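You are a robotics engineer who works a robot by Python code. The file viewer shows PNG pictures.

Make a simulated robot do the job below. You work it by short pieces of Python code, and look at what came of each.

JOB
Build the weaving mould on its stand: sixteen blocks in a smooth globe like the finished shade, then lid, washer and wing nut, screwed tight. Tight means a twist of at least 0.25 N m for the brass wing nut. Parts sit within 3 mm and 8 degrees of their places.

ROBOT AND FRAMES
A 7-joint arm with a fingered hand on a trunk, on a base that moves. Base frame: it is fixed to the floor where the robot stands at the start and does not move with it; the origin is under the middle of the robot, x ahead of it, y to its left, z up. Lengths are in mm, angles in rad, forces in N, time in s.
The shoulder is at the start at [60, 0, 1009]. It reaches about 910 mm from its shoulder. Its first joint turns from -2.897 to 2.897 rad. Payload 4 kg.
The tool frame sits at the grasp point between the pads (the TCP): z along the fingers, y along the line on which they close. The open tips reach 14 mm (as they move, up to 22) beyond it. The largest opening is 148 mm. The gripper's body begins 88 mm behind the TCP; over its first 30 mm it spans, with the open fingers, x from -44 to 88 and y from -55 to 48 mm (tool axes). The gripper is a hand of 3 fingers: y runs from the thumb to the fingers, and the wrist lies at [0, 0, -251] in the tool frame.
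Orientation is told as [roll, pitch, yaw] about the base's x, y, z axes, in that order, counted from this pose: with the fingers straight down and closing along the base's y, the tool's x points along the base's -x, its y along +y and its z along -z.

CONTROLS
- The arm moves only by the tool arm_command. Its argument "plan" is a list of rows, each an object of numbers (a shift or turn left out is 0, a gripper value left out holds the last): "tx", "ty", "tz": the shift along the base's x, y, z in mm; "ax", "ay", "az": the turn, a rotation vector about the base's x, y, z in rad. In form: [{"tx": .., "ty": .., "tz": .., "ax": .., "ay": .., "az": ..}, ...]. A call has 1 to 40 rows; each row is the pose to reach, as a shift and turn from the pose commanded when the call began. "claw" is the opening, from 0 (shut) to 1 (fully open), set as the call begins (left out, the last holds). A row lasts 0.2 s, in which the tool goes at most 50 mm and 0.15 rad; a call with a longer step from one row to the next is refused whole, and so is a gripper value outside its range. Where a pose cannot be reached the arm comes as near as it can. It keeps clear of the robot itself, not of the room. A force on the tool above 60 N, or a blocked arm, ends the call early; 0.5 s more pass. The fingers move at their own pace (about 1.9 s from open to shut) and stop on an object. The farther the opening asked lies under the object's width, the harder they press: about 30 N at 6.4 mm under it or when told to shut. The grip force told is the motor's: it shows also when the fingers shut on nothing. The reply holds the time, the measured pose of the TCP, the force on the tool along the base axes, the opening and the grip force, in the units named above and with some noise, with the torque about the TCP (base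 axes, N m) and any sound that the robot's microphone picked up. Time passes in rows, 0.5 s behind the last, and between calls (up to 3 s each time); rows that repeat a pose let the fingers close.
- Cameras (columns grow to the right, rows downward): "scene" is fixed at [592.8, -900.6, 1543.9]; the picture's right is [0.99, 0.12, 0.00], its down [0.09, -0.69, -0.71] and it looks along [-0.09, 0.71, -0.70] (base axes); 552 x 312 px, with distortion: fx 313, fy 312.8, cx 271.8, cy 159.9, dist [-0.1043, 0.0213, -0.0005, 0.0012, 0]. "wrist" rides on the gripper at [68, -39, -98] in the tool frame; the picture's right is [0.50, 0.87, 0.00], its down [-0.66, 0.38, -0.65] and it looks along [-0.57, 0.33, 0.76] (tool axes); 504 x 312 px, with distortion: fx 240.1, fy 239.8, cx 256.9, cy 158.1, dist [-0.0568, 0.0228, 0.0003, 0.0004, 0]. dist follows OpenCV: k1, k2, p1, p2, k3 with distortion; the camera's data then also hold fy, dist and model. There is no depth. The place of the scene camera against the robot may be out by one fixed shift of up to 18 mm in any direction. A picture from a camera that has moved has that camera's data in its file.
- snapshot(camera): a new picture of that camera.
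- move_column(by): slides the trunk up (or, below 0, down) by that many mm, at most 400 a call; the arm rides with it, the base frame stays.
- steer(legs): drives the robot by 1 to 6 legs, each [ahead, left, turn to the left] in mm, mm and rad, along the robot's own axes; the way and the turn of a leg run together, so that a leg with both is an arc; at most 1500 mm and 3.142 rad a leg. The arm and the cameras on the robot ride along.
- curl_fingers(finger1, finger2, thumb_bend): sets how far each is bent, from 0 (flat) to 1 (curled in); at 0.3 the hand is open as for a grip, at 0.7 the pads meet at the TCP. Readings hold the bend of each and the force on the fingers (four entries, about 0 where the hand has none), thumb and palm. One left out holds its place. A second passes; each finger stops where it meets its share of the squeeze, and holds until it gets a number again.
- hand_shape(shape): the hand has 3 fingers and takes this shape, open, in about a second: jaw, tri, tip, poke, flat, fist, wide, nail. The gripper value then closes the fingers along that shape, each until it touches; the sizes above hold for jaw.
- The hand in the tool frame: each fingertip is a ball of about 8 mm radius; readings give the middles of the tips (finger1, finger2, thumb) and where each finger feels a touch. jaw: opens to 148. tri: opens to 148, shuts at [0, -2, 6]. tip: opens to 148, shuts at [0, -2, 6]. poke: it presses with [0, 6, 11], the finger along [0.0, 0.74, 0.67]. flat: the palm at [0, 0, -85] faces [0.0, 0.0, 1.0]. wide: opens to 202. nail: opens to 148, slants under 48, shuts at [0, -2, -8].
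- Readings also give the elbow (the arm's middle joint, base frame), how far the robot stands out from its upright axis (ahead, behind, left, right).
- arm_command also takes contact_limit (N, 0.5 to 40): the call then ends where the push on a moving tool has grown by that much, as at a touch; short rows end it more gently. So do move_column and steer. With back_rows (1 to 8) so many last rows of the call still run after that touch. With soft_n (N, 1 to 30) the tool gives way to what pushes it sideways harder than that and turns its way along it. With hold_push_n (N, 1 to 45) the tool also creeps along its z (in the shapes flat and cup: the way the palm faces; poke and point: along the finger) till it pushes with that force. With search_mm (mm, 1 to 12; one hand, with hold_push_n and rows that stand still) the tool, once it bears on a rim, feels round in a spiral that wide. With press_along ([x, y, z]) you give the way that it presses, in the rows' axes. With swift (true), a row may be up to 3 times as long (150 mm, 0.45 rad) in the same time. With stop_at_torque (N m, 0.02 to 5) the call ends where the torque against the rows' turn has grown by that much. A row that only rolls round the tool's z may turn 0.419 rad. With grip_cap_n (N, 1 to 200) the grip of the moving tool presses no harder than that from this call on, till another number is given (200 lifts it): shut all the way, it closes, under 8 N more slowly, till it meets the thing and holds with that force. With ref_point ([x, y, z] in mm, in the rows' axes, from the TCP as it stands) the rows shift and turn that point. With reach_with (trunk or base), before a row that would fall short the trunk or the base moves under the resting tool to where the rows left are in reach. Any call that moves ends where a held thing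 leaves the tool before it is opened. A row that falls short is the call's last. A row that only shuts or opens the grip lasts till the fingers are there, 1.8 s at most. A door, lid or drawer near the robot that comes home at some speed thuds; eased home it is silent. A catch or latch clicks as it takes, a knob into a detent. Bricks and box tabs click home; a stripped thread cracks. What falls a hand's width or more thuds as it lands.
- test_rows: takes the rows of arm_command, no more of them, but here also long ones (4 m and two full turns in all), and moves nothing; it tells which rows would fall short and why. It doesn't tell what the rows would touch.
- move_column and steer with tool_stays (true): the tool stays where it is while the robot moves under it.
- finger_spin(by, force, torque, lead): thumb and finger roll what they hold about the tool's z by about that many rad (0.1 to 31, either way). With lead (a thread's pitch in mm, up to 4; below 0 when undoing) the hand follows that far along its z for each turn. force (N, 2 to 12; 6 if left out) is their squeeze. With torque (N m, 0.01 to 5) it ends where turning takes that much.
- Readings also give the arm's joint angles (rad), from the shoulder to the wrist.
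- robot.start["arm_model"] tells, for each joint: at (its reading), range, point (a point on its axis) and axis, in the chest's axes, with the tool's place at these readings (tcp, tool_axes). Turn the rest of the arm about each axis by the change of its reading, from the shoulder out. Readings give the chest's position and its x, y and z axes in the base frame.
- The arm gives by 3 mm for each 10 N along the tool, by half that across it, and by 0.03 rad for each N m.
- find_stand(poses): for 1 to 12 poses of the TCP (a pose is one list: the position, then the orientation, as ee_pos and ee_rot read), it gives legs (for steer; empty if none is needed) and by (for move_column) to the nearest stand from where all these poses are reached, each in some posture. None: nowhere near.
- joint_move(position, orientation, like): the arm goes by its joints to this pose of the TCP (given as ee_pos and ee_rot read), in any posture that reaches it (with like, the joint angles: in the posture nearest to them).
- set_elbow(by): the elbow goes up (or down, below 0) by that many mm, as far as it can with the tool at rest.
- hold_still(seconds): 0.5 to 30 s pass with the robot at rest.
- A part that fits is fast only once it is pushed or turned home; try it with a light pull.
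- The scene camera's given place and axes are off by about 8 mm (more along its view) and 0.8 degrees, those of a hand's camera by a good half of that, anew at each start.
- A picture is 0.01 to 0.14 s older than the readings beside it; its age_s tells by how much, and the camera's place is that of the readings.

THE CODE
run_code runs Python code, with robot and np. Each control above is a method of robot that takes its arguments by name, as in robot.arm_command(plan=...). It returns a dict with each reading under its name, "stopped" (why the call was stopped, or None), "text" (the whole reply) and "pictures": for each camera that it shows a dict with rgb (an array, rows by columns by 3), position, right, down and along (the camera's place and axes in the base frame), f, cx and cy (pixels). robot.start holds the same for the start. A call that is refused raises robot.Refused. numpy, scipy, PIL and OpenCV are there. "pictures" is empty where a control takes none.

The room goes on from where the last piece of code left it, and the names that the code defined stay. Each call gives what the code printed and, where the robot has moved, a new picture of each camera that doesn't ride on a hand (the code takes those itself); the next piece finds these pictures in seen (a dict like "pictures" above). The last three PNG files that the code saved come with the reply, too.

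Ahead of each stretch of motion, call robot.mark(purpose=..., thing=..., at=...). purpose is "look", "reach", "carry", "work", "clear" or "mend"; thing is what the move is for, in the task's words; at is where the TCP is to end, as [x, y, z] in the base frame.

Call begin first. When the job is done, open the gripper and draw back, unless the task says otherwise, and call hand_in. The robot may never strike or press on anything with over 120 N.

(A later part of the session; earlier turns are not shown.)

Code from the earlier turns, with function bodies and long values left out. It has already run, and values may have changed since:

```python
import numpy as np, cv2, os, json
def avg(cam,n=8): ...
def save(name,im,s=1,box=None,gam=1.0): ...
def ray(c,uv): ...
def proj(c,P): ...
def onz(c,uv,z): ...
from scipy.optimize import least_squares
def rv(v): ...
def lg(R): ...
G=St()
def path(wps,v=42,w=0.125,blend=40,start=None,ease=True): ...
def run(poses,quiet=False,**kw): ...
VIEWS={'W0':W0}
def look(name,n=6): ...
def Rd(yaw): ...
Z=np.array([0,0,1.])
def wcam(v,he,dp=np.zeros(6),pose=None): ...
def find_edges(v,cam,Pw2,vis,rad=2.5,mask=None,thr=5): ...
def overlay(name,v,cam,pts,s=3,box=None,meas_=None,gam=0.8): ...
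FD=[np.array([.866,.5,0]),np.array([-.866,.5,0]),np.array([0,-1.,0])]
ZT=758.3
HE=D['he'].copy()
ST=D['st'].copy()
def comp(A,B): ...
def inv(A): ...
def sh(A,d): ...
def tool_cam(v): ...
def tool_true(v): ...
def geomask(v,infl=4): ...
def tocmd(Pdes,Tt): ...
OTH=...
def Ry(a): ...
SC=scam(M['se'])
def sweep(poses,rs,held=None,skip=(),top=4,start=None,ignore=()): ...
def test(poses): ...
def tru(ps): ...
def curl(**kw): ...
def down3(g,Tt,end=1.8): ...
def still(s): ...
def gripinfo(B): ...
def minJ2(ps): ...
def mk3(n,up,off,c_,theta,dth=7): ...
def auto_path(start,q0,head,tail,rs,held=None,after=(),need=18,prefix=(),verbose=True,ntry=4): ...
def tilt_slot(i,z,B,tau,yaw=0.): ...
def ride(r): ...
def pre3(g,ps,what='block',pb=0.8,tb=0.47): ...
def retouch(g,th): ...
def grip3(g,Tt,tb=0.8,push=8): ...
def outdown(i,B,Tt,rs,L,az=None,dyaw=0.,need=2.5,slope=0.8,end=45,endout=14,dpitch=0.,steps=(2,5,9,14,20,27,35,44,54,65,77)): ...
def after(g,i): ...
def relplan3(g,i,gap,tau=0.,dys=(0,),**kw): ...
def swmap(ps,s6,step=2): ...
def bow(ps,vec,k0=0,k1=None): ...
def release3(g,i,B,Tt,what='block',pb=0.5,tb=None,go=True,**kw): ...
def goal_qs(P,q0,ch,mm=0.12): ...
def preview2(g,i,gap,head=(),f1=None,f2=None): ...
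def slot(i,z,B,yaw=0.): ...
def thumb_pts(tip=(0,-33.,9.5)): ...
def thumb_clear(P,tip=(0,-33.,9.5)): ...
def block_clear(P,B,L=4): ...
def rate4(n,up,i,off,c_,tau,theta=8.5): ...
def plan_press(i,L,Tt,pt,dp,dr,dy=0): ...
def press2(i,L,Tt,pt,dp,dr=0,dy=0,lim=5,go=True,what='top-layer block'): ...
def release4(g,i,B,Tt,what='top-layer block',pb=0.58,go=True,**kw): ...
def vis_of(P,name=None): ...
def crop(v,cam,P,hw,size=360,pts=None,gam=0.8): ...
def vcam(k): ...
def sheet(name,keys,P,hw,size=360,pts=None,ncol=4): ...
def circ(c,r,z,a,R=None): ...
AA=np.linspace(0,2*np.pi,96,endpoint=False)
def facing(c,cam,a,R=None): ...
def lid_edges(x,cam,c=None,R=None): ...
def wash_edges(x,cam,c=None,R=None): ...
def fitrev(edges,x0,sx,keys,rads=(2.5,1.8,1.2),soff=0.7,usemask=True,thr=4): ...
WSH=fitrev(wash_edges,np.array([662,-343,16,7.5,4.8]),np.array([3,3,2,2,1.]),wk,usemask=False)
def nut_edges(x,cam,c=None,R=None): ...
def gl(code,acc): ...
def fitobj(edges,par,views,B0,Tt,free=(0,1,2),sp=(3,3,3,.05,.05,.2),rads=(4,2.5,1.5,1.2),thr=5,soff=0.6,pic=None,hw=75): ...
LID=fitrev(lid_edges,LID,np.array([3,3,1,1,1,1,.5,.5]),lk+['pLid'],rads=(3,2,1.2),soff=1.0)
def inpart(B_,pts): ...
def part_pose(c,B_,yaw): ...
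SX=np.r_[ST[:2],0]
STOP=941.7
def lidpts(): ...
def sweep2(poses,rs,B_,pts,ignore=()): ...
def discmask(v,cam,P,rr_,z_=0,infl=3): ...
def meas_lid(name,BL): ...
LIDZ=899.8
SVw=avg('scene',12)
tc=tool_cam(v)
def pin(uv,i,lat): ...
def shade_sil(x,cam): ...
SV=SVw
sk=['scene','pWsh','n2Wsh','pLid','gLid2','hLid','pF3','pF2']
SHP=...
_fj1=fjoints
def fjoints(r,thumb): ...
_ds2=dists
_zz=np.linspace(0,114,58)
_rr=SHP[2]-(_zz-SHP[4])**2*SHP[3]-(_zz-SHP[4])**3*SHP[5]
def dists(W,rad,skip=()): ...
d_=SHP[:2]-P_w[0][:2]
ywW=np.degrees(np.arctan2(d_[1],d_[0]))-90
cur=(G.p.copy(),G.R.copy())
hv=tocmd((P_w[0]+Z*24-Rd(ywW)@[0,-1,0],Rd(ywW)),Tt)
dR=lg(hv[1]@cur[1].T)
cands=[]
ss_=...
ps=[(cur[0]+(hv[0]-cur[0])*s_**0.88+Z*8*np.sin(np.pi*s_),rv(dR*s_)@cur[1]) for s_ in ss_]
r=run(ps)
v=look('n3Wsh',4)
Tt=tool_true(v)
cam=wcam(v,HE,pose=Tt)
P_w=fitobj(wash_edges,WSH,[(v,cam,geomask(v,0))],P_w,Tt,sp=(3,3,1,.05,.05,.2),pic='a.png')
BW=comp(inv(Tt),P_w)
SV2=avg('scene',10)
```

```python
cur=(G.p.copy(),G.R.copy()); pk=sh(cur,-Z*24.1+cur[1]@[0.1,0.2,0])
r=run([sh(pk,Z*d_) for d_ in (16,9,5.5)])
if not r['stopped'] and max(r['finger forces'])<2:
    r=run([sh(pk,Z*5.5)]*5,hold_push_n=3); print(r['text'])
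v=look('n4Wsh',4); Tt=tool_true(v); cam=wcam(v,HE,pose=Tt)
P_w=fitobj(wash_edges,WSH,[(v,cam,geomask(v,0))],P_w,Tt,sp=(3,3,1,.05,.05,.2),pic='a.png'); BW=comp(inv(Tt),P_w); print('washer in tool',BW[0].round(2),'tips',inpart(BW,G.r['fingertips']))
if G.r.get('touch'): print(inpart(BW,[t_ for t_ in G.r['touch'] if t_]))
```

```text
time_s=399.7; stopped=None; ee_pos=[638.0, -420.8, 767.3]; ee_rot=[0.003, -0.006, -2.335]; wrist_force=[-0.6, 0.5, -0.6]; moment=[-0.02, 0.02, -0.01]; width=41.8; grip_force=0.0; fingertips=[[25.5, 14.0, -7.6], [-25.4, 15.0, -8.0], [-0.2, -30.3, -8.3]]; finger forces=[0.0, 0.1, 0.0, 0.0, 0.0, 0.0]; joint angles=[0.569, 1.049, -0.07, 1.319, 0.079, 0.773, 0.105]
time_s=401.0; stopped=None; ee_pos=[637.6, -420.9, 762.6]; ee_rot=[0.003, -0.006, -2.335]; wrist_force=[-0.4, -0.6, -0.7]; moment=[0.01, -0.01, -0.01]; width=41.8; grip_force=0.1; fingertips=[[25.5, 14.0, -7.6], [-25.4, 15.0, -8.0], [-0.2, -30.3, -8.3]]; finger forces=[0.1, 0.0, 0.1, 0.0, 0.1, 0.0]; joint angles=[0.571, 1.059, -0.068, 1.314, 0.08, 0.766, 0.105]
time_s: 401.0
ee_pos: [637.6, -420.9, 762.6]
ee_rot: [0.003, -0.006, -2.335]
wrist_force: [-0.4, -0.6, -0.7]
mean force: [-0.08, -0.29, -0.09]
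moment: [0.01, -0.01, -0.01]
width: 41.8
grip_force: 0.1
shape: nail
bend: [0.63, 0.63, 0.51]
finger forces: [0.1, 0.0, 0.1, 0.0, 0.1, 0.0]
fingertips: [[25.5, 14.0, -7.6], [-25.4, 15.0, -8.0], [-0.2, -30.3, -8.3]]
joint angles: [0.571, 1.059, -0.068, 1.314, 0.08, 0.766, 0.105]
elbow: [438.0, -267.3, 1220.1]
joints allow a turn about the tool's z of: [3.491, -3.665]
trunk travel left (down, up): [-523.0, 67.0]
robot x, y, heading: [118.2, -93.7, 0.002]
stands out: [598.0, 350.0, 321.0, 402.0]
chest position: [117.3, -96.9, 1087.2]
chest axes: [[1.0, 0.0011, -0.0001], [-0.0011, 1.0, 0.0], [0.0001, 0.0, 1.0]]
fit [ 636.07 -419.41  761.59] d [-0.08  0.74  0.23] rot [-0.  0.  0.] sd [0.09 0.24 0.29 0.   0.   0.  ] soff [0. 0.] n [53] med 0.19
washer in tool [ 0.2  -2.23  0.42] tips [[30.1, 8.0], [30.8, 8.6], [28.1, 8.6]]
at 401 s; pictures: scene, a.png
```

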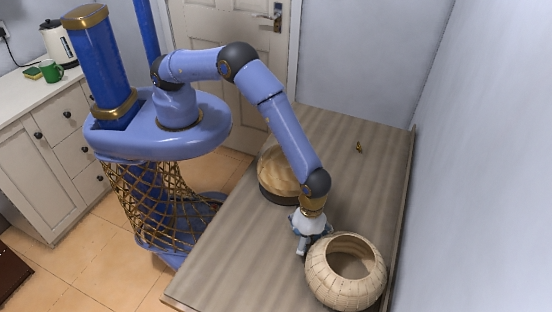

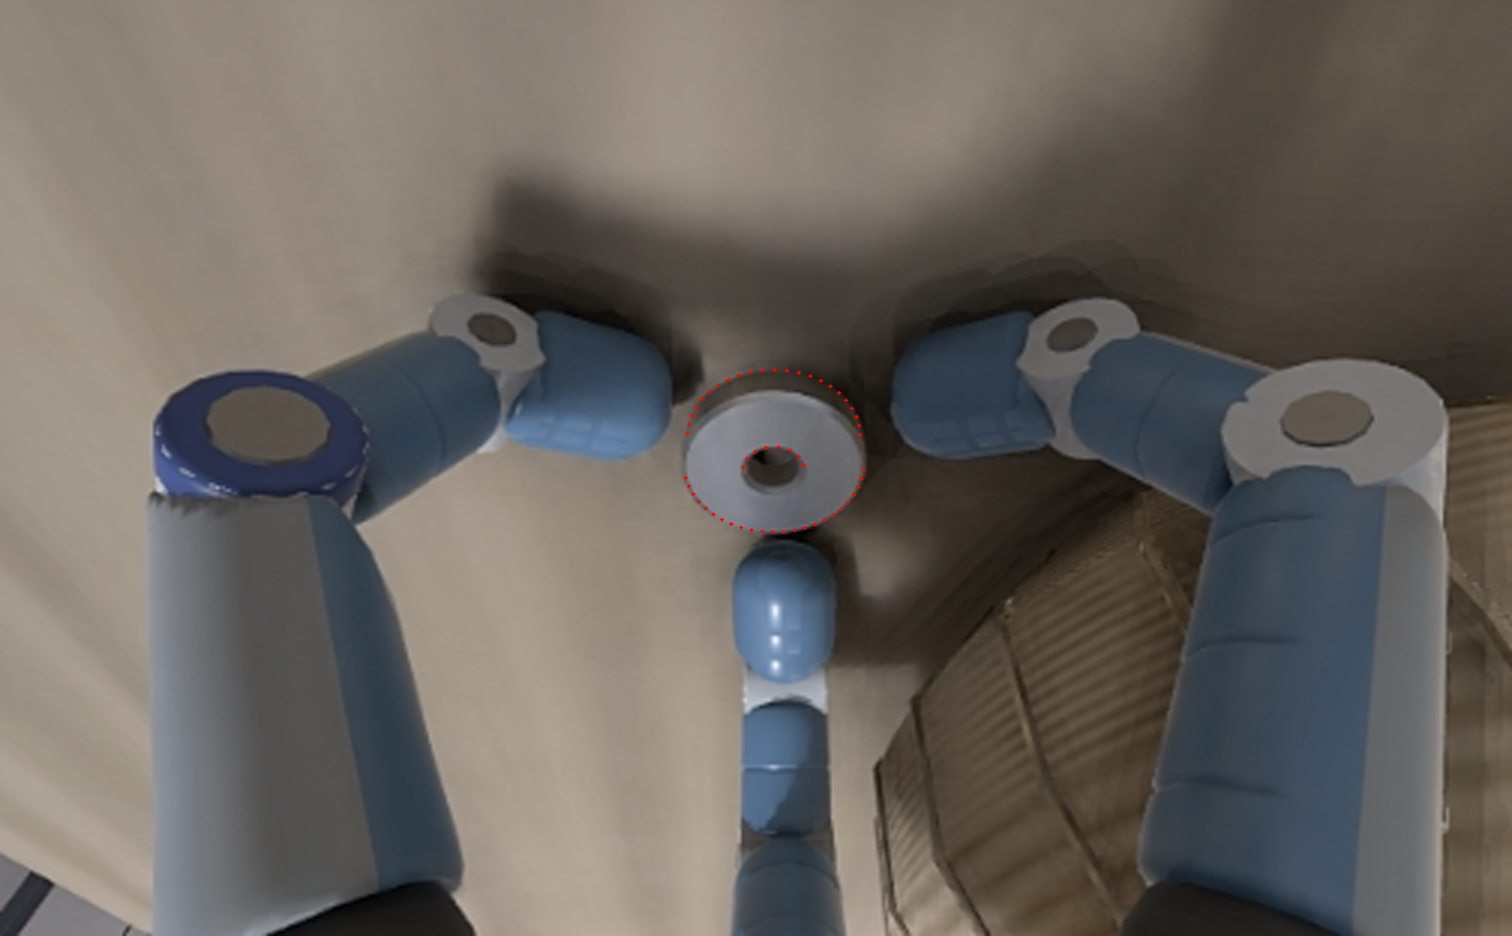

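```python
G.p=Tt[0]+G.off; cur=(G.p.copy(),G.R.copy())
r=run([cur]*3,hold_push_n=3); print(r['text'])
v=look('n5Wsh',4); Tt=tool_true(v); cam=wcam(v,HE,pose=Tt)
P_w=fitobj(wash_edges,WSH,[(v,cam,geomask(v,0))],P_w,Tt,sp=(3,3,1,.05,.05,.2)); BW=comp(inv(Tt),P_w); print('washer in tool',BW[0].round(2),'tips',inpart(BW,G.r['fingertips']))
if G.r.get('touch'): print(inpart(BW,[t_ for t_ in G.r['touch'] if t_]))
```

```text
time_s=401.8; stopped=None; ee_pos=[638.1, -420.0, 761.2]; ee_rot=[0.005, -0.006, -2.335]; wrist_force=[0.8, 0.6, 2.2]; moment=[-0.03, -0.01, -0.02]; width=42.2; grip_force=0.1; fingertips=[[25.5, 14.0, -7.6], [-25.4, 15.0, -8.0], [-0.2, -30.3, -8.3]]; finger forces=[1.2, 0.7, 0.1, 0.0, 0.2, 0.1]; joint angles=[0.571, 1.063, -0.068, 1.314, 0.08, 0.764, 0.105]
time_s: 401.8
ee_pos: [638.1, -420.0, 761.2]
ee_rot: [0.005, -0.006, -2.335]
wrist_force: [0.8, 0.6, 2.2]
mean force: [0.01, 0.19, 1.29]
moment: [-0.03, -0.01, -0.02]
width: 42.2
grip_force: 0.1
shape: nail
bend: [0.63, 0.63, 0.51]
finger forces: [1.2, 0.7, 0.1, 0.0, 0.2, 0.1]
fingertips: [[25.5, 14.0, -7.6], [-25.4, 15.0, -8.0], [-0.2, -30.3, -8.3]]
touch: [[22.1, 9.5, 0.4], [-22.1, 11.0, -0.2], -]
joint angles: [0.571, 1.063, -0.068, 1.314, 0.08, 0.764, 0.105]
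elbow: [437.7, -268.2, 1220.2]
joints allow a turn about the tool's z of: [3.491, -3.665]
trunk travel left (down, up): [-523.0, 67.0]
robot x, y, heading: [118.2, -93.7, 0.002]
stands out: [599.0, 350.0, 321.0, 403.0]
chest position: [117.2, -96.8, 1087.2]
chest axes: [[1.0, 0.0011, 0.0], [-0.0011, 1.0, 0.0], [0.0, 0.0, 1.0]]
fit [ 635.97 -418.7   762.17] d [-0.11  0.7   0.57] rot [-0. -0.  0.] sd [0.07 0.24 0.28 0.   0.   0.  ] soff [0. 0.] n [55] med 0.13
washer in tool [-0.03 -2.27 -0.67] tips [[30.3, 6.9], [30.6, 7.5], [28.1, 7.5]]
[[25.1, -1.1], [25.8, -0.3]]
at 402 s; pictures: scene
```

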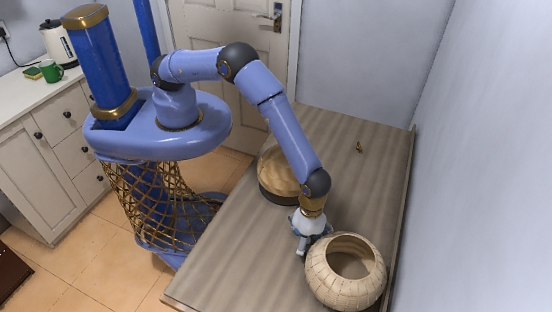

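```python
G.p=Tt[0]+G.off; cur=(G.p.copy(),G.R.copy())
r=run([cur]*4,claw=0,grip_cap_n=5,hold_push_n=3); print(r['text'])
v=look('n6Wsh',4); Tt=tool_true(v); cam=wcam(v,HE,pose=Tt)
P_w=fitobj(wash_edges,WSH,[(v,cam,geomask(v,-1))],P_w,Tt,sp=(3,3,1,.05,.05,.2),pic='a.png'); BW=comp(inv(Tt),P_w); print('washer in tool',BW[0].round(2),'tips',inpart(BW,G.r['fingertips']))
if G.r.get('touch'): print(inpart(BW,[t_ for t_ in G.r['touch'] if t_]))
save('c.png',v['rgb'],7,(170,80,350,210))
```

```text
time_s=403.4; stopped=None; ee_pos=[637.8, -420.0, 760.7]; ee_rot=[0.003, -0.006, -2.335]; wrist_force=[0.2, -0.1, 1.1]; moment=[-0.04, 0.01, 0.02]; width=29.4; grip_force=4.7; fingertips=[[17.6, 11.0, -9.2], [-19.2, 11.0, -9.5], [0.0, -23.2, -9.3]]; finger forces=[3.5, 4.7, 0.0, 0.0, 4.0, 0.0]; joint angles=[0.569, 1.063, -0.068, 1.314, 0.08, 0.764, 0.105]
time_s: 403.4
ee_pos: [637.8, -420.0, 760.7]
ee_rot: [0.003, -0.006, -2.335]
wrist_force: [0.2, -0.1, 1.1]
mean force: [0.12, 0.1, 2.77]
moment: [-0.04, 0.01, 0.02]
width: 29.4
grip_force: 4.7
shape: nail
bend: [0.69, 0.68, 0.55]
finger forces: [3.5, 4.7, 0.0, 0.0, 4.0, 0.0]
fingertips: [[17.6, 11.0, -9.2], [-19.2, 11.0, -9.5], [0.0, -23.2, -9.3]]
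touch: [[13.1, 8.5, -8.4], [-13.7, 8.5, -7.6], [0.3, -16.8, -7.8]]
joint angles: [0.569, 1.063, -0.068, 1.314, 0.08, 0.764, 0.105]
elbow: [438.1, -264.3, 1219.2]
joints allow a turn about the tool's z of: [3.491, -3.665]
trunk travel left (down, up): [-523.0, 67.0]
robot x, y, heading: [118.2, -93.7, 0.002]
stands out: [594.0, 350.0, 321.0, 398.0]
chest position: [117.2, -96.8, 1087.1]
chest axes: [[1.0, 0.0011, 0.0], [-0.0011, 1.0, 0.0], [0.0, 0.0, 1.0]]
fit [ 636.72 -419.71  761.76] d [ 0.75 -1.01 -0.41] rot [-0. -0. -0.] sd [0.08 0.26 0.29 0.   0.   0.  ] soff [0. 0.] n [38] med 0.12
washer in tool [-0.04 -0.83 -0.74] tips [[21.3, 8.4], [22.5, 8.9], [22.4, 8.5]]
[[16.1, 7.6], [16.5, 6.9], [16.0, 7.0]]
at 403 s; pictures: scene, a.png, c.png
```

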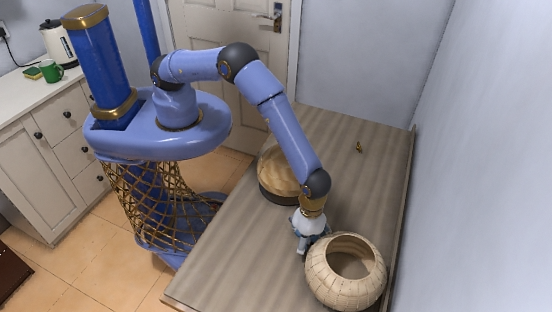

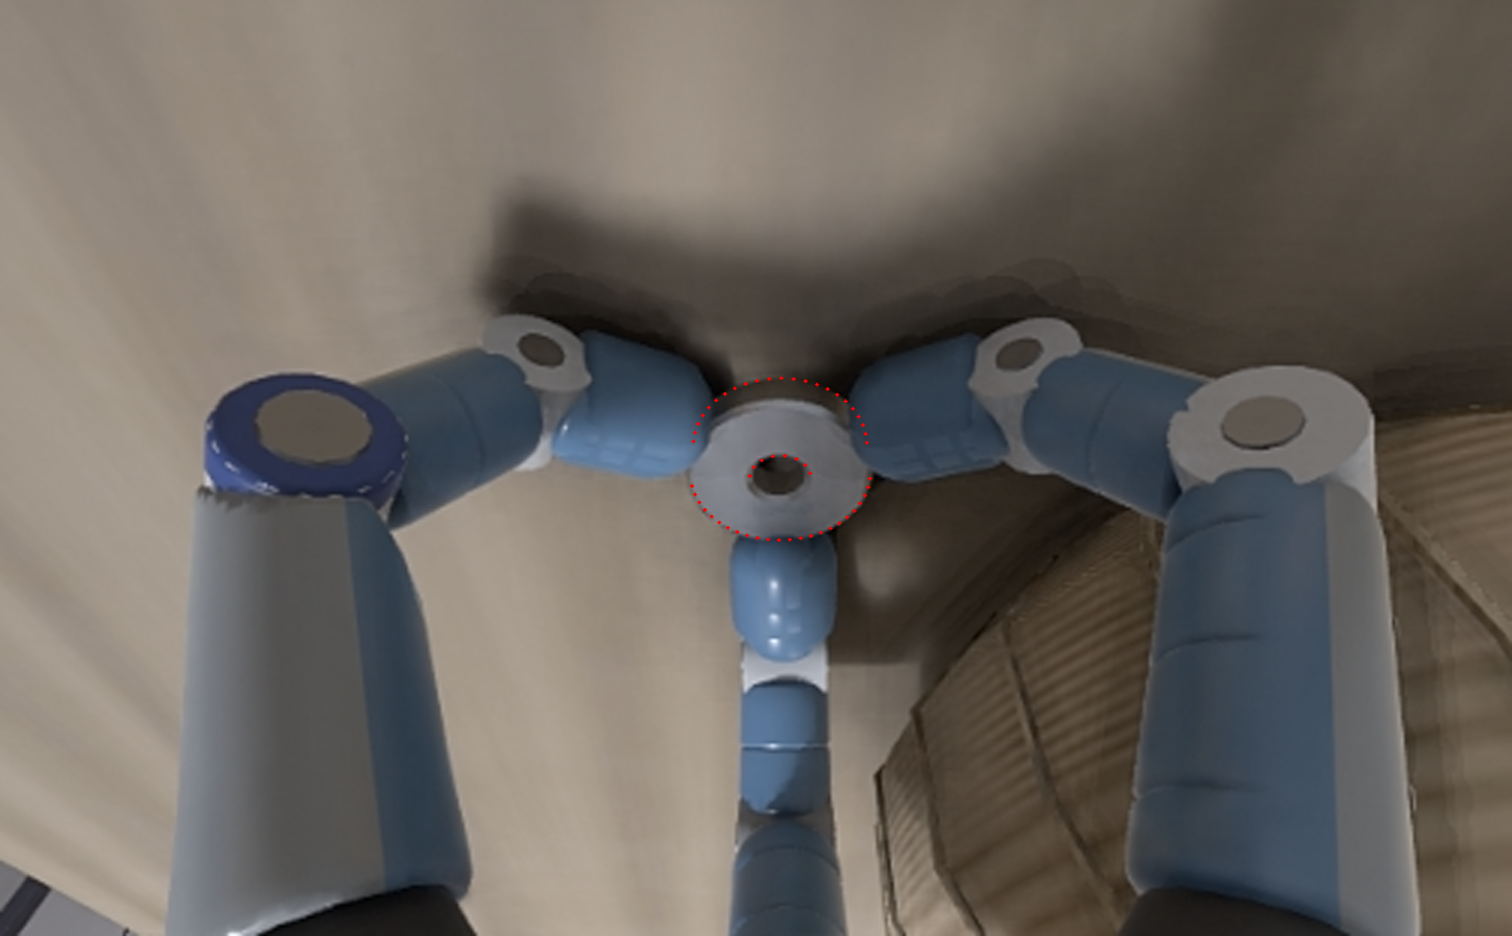

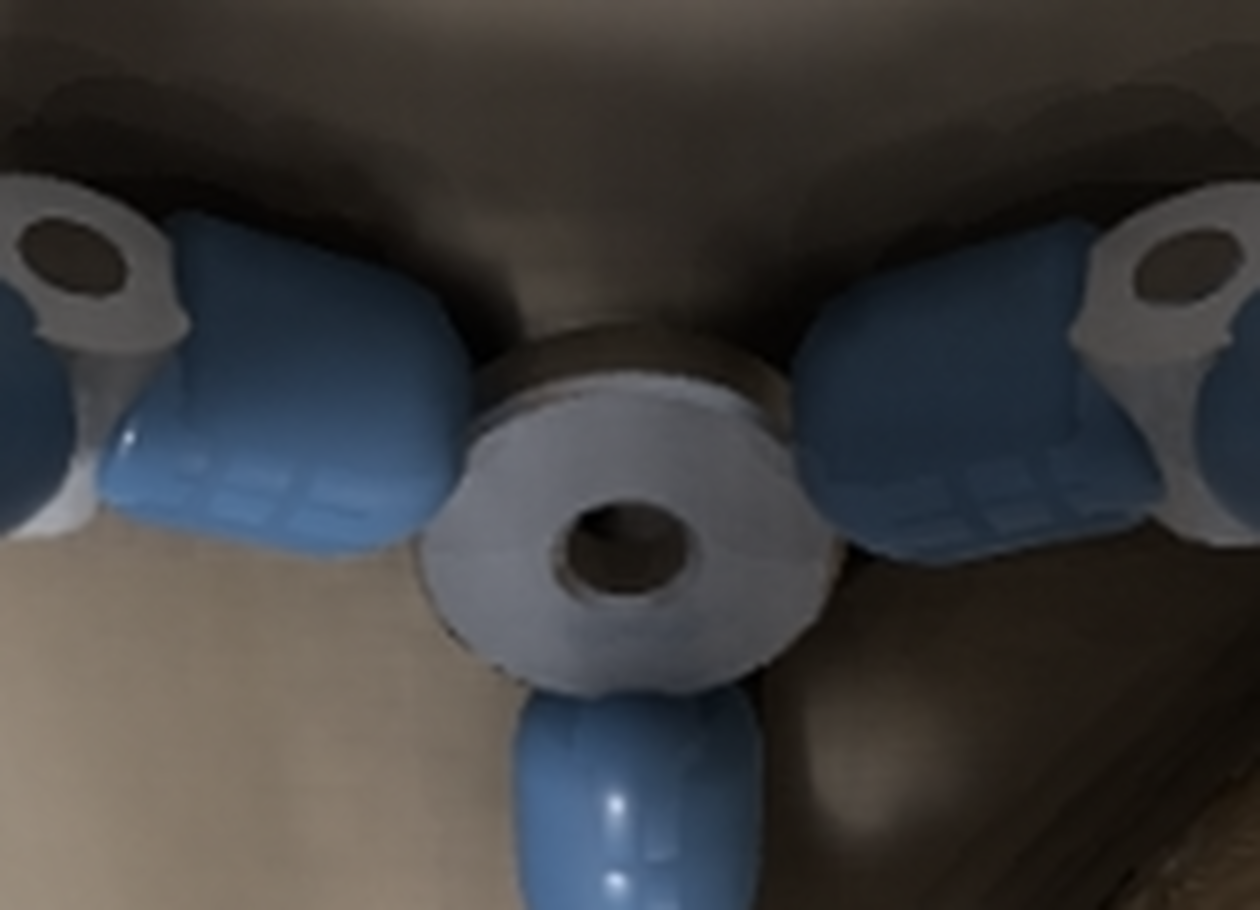

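```python
G.p=Tt[0]+G.off; cur=(G.p.copy(),G.R.copy())
robot.mark(purpose='carry',thing='washer',at=[float(ST[0]),float(ST[1]),926.])
r=run([sh(cur,Z*d_) for d_ in (6,14,22)]); print(r['bend'],r.get('touch'))
v=look('u2Wsh',5); Tt=tool_true(v); cam=wcam(v,HE,pose=Tt); G.off=G.p-Tt[0]; print('off',G.off)
P_w=fitobj(wash_edges,WSH,[(v,cam,geomask(v,-1))],comp(Tt,BW),Tt,free=(0,1,2,3,4),sp=(2,2,1,.03,.03,.2),pic='a.png'); BW=comp(inv(Tt),P_w); print('washer in tool',BW[0].round(2),BW[1][:,2].round(3),'tips',inpart(BW,G.r['fingertips']))
if G.r.get('touch'): print(inpart(BW,[t_ for t_ in G.r['touch'] if t_]))
save('c.png',v['rgb'],7,(170,80,350,210))
```

```text
time_s=404.4; stopped=None; ee_pos=[637.4, -420.3, 782.6]; ee_rot=[0.003, -0.006, -2.335]; wrist_force=[-0.2, -0.1, -2.0]; moment=[-0.02, -0.03, -0.01]; width=28.8; grip_force=4.5; fingertips=[[17.6, 11.0, -9.2], [-18.4, 11.8, -8.4], [0.0, -23.2, -9.3]]; finger forces=[3.1, 3.7, 0.0, 0.1, 3.4, 0.1]; joint angles=[0.569, 1.018, -0.072, 1.332, 0.079, 0.792, 0.105]
[0.68, 0.68, 0.55] [[13.7, 7.4, -8.2], [-13.0, 8.2, -7.2], [-0.1, -17.1, -6.7]]
off [2.76 0.28 1.79]
fit [ 636.73 -419.03  783.93] d [-0.09  0.76  0.34] rot [ 1.38 -0.05  0.  ] sd [0.14 0.45 0.5  0.89 0.75 0.  ] soff [0. 0.] n [41] med 0.15
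washer in tool [ 0.45 -1.42 -1.08] [-0.02  0.02 -1.  ] tips [[21.2, 8.0], [22.8, 8.0], [21.9, 7.8]]
[[16.0, 7.0], [16.3, 6.6], [15.8, 5.3]]
at 404 s; pictures: scene, a.png, c.png
```

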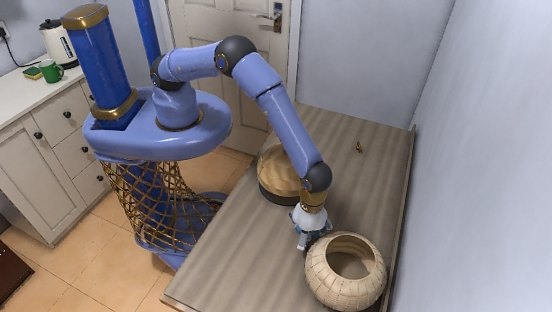

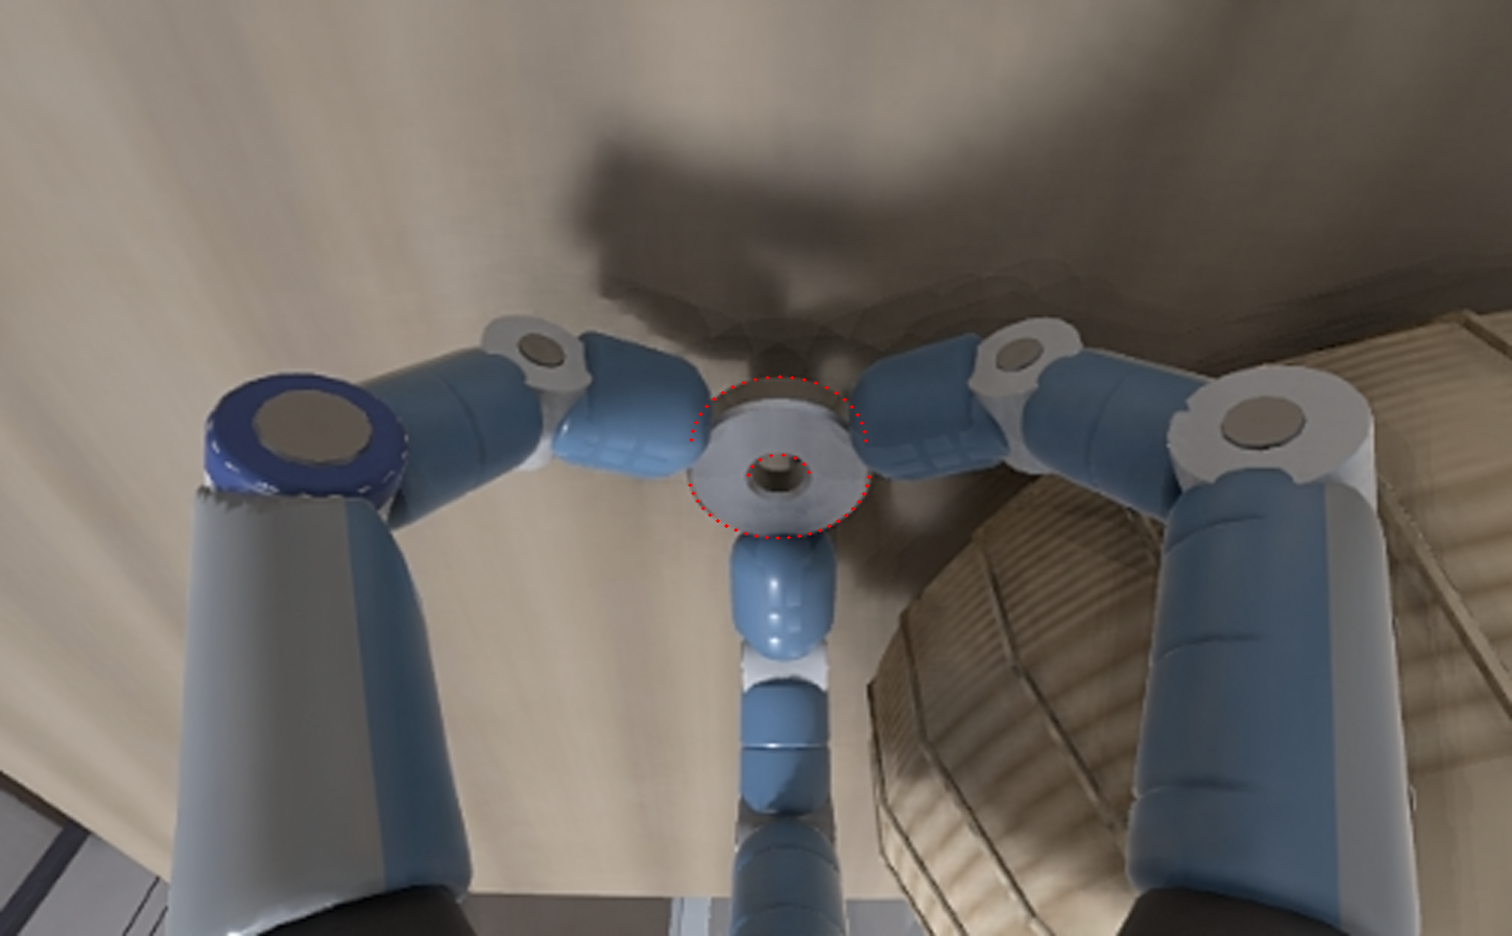

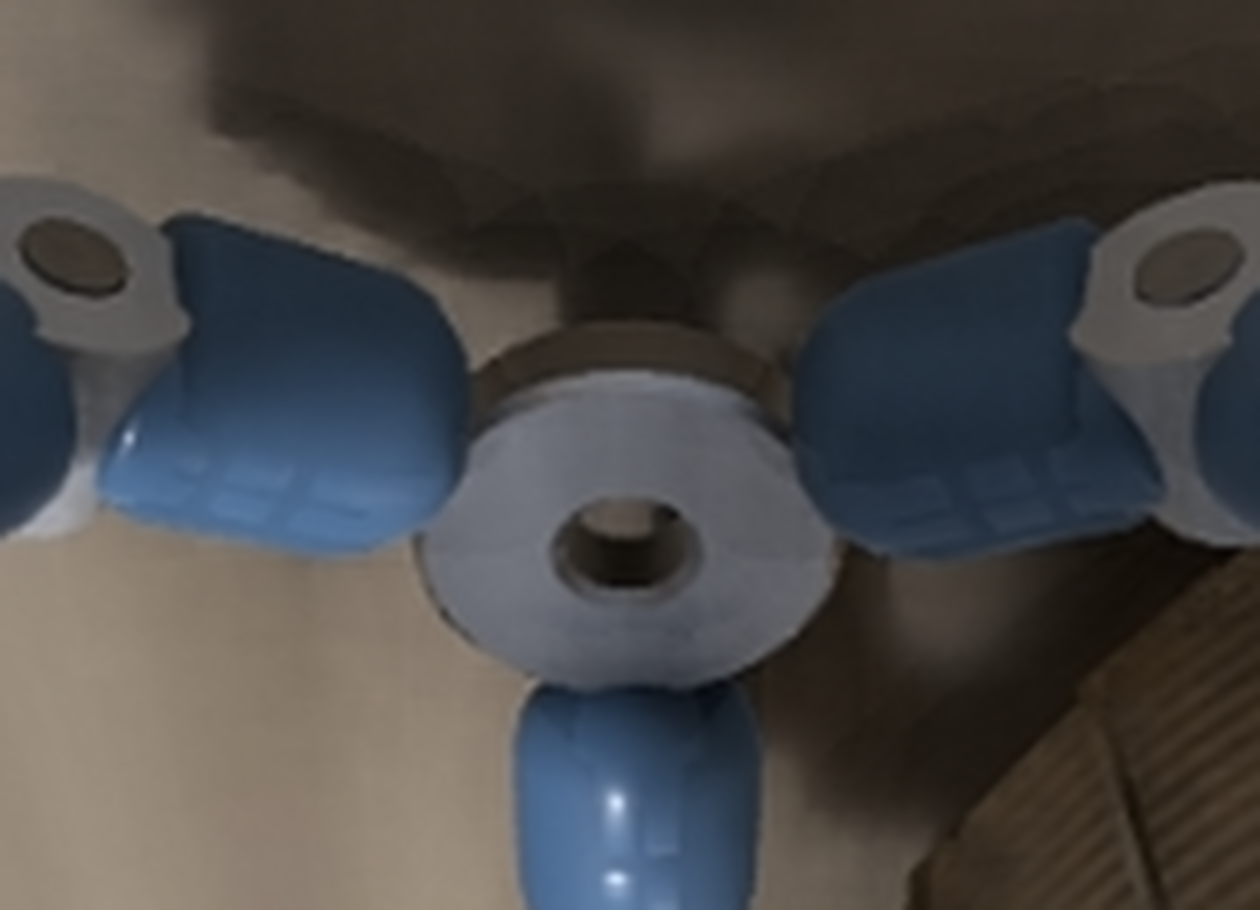

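```python
P_w=fitobj(wash_edges,WSH,[(v,cam,geomask(v,-1))],(comp(Tt,BW)[0],np.eye(3)),Tt,sp=(2,2,1,.03,.03,.2)); BW=comp(inv(Tt),P_w); print(BW[0].round(2))
OTH.pop('washer',None); cur=(G.p.copy(),G.R.copy()); dv=(P_w[0]-SX)*[1,1,0]; D0=np.linalg.norm(dv); dv/=D0
away=np.array([-0.72,0.69,0])
wps=[(cur[0]+Z*60+away*14,cur[1])]+[tocmd(part_pose(SX+dv*d_+Z*z_,BW,y_),Tt) for d_,z_,y_ in ((165,920,-110),(70,965,-80),(10,962,-64),(0,STOP+7,-62))]
ps=path(wps,v=32,w=0.11,blend=55); cl=sweep(tru(ps),[22]*3,top=4,start=Tt); t_=test(ps+[sh(ps[-1],-Z*25)]); print(len(ps),cl,t_)
print(sweep2(tru(ps),[22]*3,BW,np.r_[circ(0,16,0,AA)[:,0],circ(0,5,0,AA[::4])[:,0]])[0])
assert cl[0][0]>10 and 'every row' in t_
r=run(ps); print(r['bend'],r.get('touch'))
v=look('hWsh',8); v['sv']=avg('scene',12); Tt=tool_true(v); cam=wcam(v,HE,pose=Tt)
save('c.png',v['rgb'],7,(170,60,350,200)); save('b.png',v['sv']['rgb'],14,(260,115,325,175))
P_w=fitobj(wash_edges,WSH,[(v,cam,geomask(v,-1))],comp(Tt,BW),Tt,sp=(2,2,.5,.03,.03,.2)); BW=comp(inv(Tt),P_w); print('washer in tool',BW[0].round(2))
mk=geomask(v,2)|discmask(v,cam,P_w,16,0,1)|discmask(v,cam,P_w,16,8,1)
P_l=fitobj(lid_edges,LID,[(v,cam,mk)],(SX+Z*LIDZ,np.eye(3)),Tt,pic='a.png'); print('washer - lid',(P_w[0]-P_l[0]).round(2),' lid - stud axis',(P_l[0]-SX).round(2))
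```

```text
fit [ 636.6  -419.59  783.32] d [-0.13 -0.56 -0.62] rot [ 0. -0. -0.] sd [0.12 0.27 0.33 0.   0.   0.  ] soff [0. 0.] n [40] med 0.21
[-0.05 -1.13 -0.46]
16 [(14.4, 'shade', 'F1', 0), (16.1, 'stud', 'Th', 15), (24.6, 'knob', 'Th', 15), (27.5, 'table', 'Th', 0)] every row is in reach
[(7.3, 'stud', 14), (23.4, 'knob', 14), (29.2, 'shade', 0)]
time_s=407.7; stopped=stopped in row 15: the held thing left the tool; the commanded pose is now the measured one; ee_pos=[581.3, -251.6, 964.5]; ee_rot=[0.01, -0.012, -1.285]; wrist_force=[0.6, 0.0, -0.3]; moment=[-0.03, -0.01, 0.02]; width=14.6; grip_force=0.1; fingertips=[[13.5, 7.3, -8.1], [-12.5, 8.5, -8.2], [0.0, -15.9, -8.2]]; finger forces=[0.0, 0.0, 0.1, 0.1, 0.1, 0.1]; joint angles=[0.517, 0.368, 0.182, 1.885, -0.087, 0.878, -0.574]
[0.72, 0.72, 0.59] None
fit [ 581.37 -253.64  964.91] d [ 1.39 -0.77  0.01] rot [ 0. -0.  0.] sd [0.34 0.36 0.46 0.   0.   0.  ] soff [0. 0.] n [11] med 0.39
washer in tool [-1.18 -0.   -0.44]
fit [ 564.41 -207.96  900.02] d [-0.38  0.61  0.22] rot [-0. -0. -0.] sd [0.07 0.05 0.17 0.   0.   0.  ] soff [0. 0.] n [133] med 0.19
washer - lid [ 16.96 -45.68  64.88]  lid - stud axis [ -0.38   0.61 900.02]
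at 408 s; pictures: scene, c.png, b.png, a.png
```

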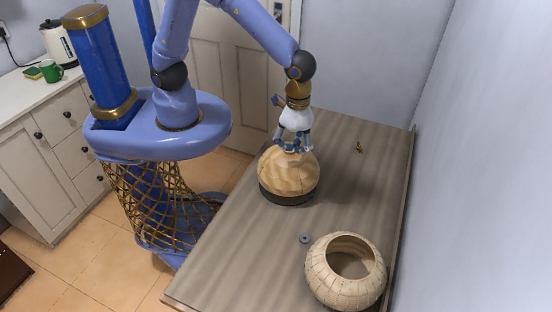

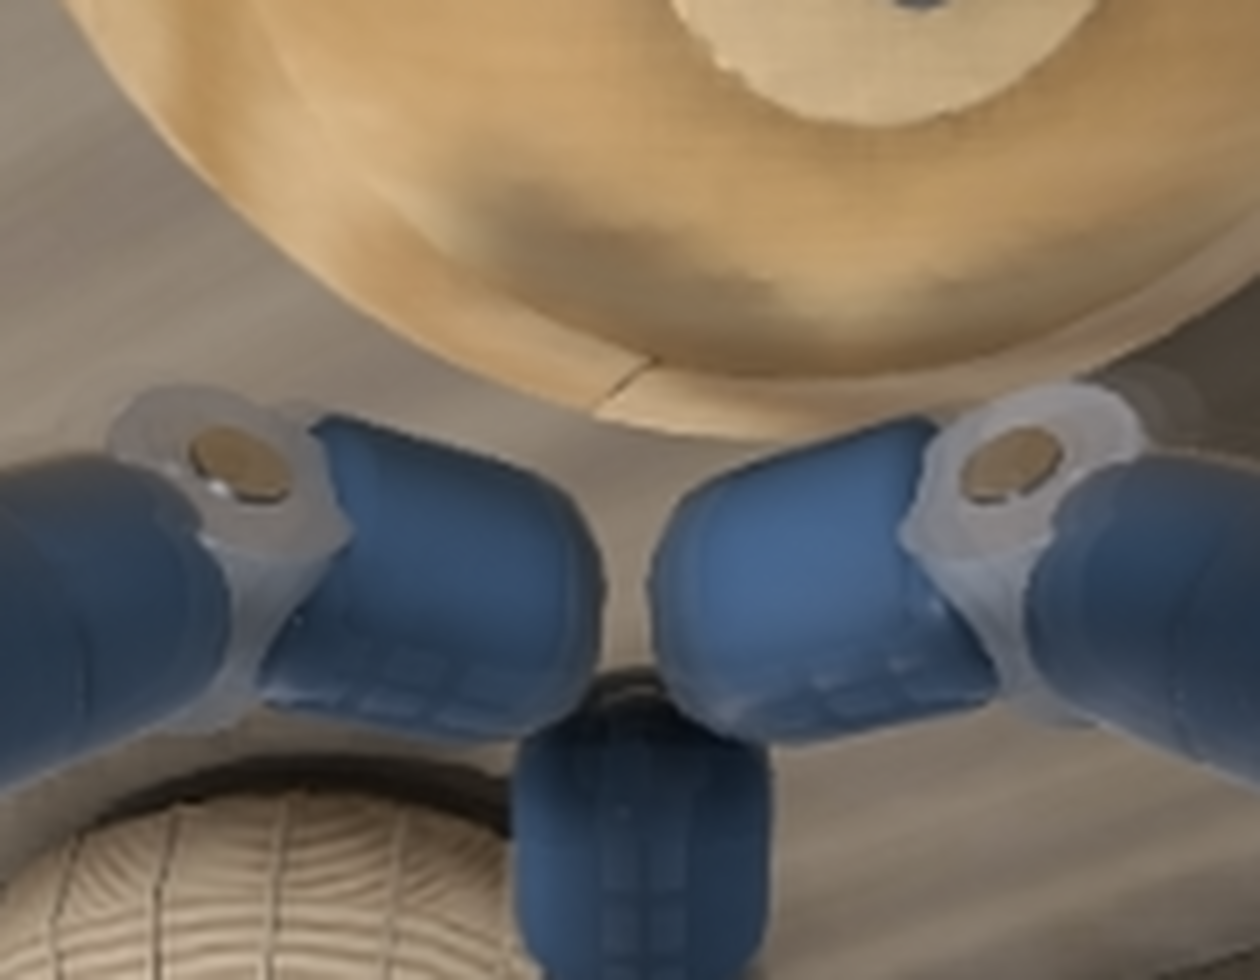

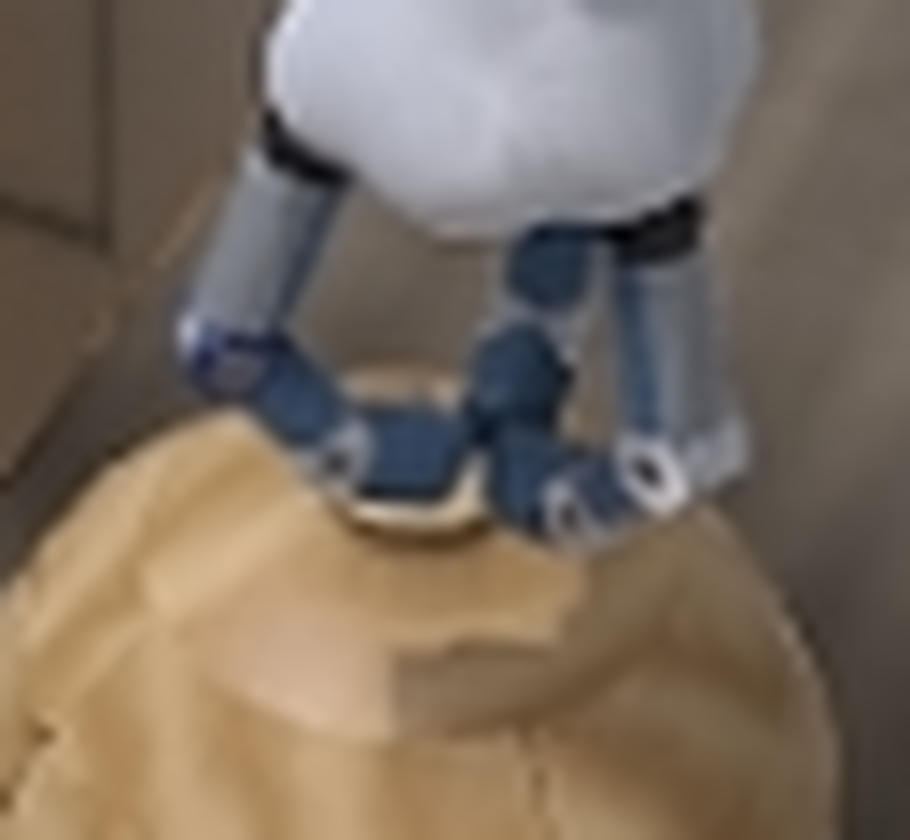

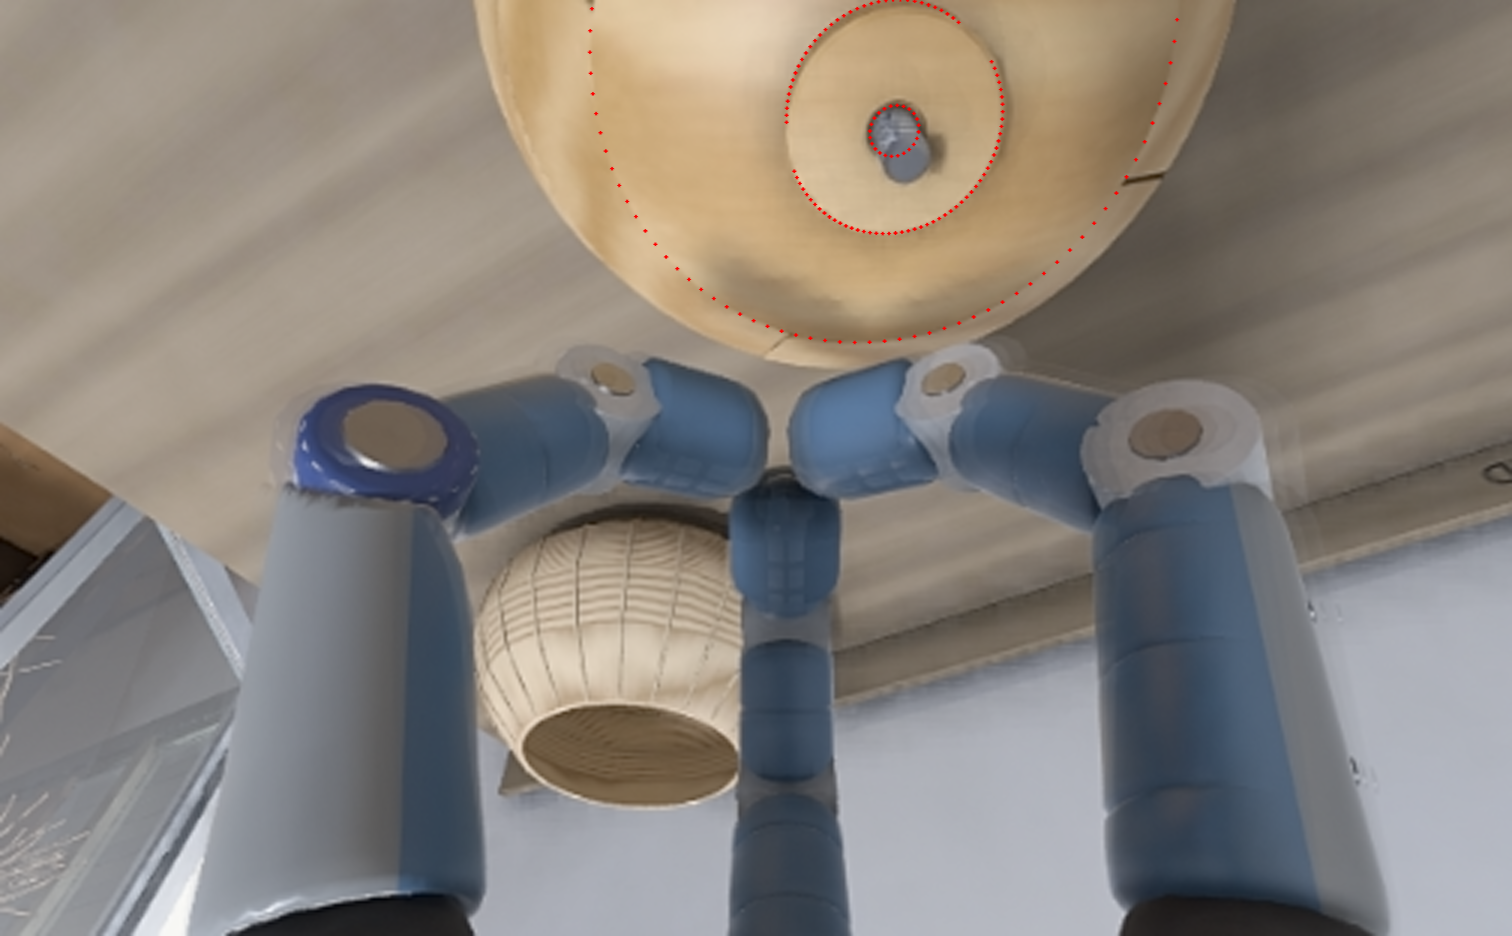

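```python
print(G.r['text'])
SVw=avg('scene',16); c0=onz(SC,np.array([[304.3,238.3]]),ZT+8)[0]
def fit_scene(edges,par,sv,c0,rads=(2,1.2,0.8)):
    x=np.array(c0[:2],float)
    for rad in rads:
        Ed,Vd=edges(par,SC,np.r_[x,ZT],np.eye(3)); e=find_edges(sv,SC,Ed,Vd,rad,None,4); L_=Ed[e[0],0]-np.r_[x,ZT]
        x=least_squares(lambda y:((proj(SC,L_+np.r_[y,ZT])-e[1])*e[2]).sum(1)*np.sqrt(e[3]),x,loss='soft_l1',f_scale=0.3).x
    return x
w_new=fit_scene(wash_edges,WSH,SVw,c0); w_old=fit_scene(wash_edges,WSH,SV,np.array([637,-419.5])); print(w_new,w_old)
Ed,Vd=wash_edges(WSH,SC,np.r_[w_new,ZT],np.eye(3)); overlay('b.png',SVw,SC,Ed[Vd,0],8,(265,185,395,315))
# finger pose on the table, gripping and lifted
ims=[VIEWS[k]['rgb'][95:175,150:360] for k in ('n5Wsh','n6Wsh','u2Wsh')]; save('a.png',np.vstack(ims),5)
d_=np.abs(VIEWS['n6Wsh']['rgb']-VIEWS['u2Wsh']['rgb'])[95:205,150:360]*5; save('c.png',d_,6)
```

```text
time_s: 407.7
ee_pos: [581.3, -251.6, 964.5]
ee_rot: [0.01, -0.012, -1.285]
wrist_force: [0.6, 0.0, -0.3]
moment: [-0.03, -0.01, 0.02]
width: 14.6
grip_force: 0.1
shape: nail
bend: [0.72, 0.72, 0.59]
finger forces: [0.0, 0.0, 0.1, 0.1, 0.1, 0.1]
fingertips: [[13.5, 7.3, -8.1], [-12.5, 8.5, -8.2], [0.0, -15.9, -8.2]]
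joint angles: [0.517, 0.368, 0.182, 1.885, -0.087, 0.878, -0.574]
elbow: [314.2, -164.8, 1393.2]
joints allow a turn about the tool's z of: [4.538, -3.316]
trunk travel left (down, up): [-523.0, 67.0]
robot x, y, heading: [118.2, -93.7, 0.002]
stands out: [519.0, 350.0, 321.0, 321.0]
chest position: [117.1, -96.4, 1087.2]
chest axes: [[1.0, 0.0011, 0.0002], [-0.0011, 1.0, -0.0004], [-0.0002, 0.0004, 1.0]]
heard: thud
stopped in row 15: the held thing left the tool; the commanded pose is now the measured one
[ 633.18 -416.14] [ 634.97 -419.14]
at 408 s; pictures: b.png, a.png, c.png
```

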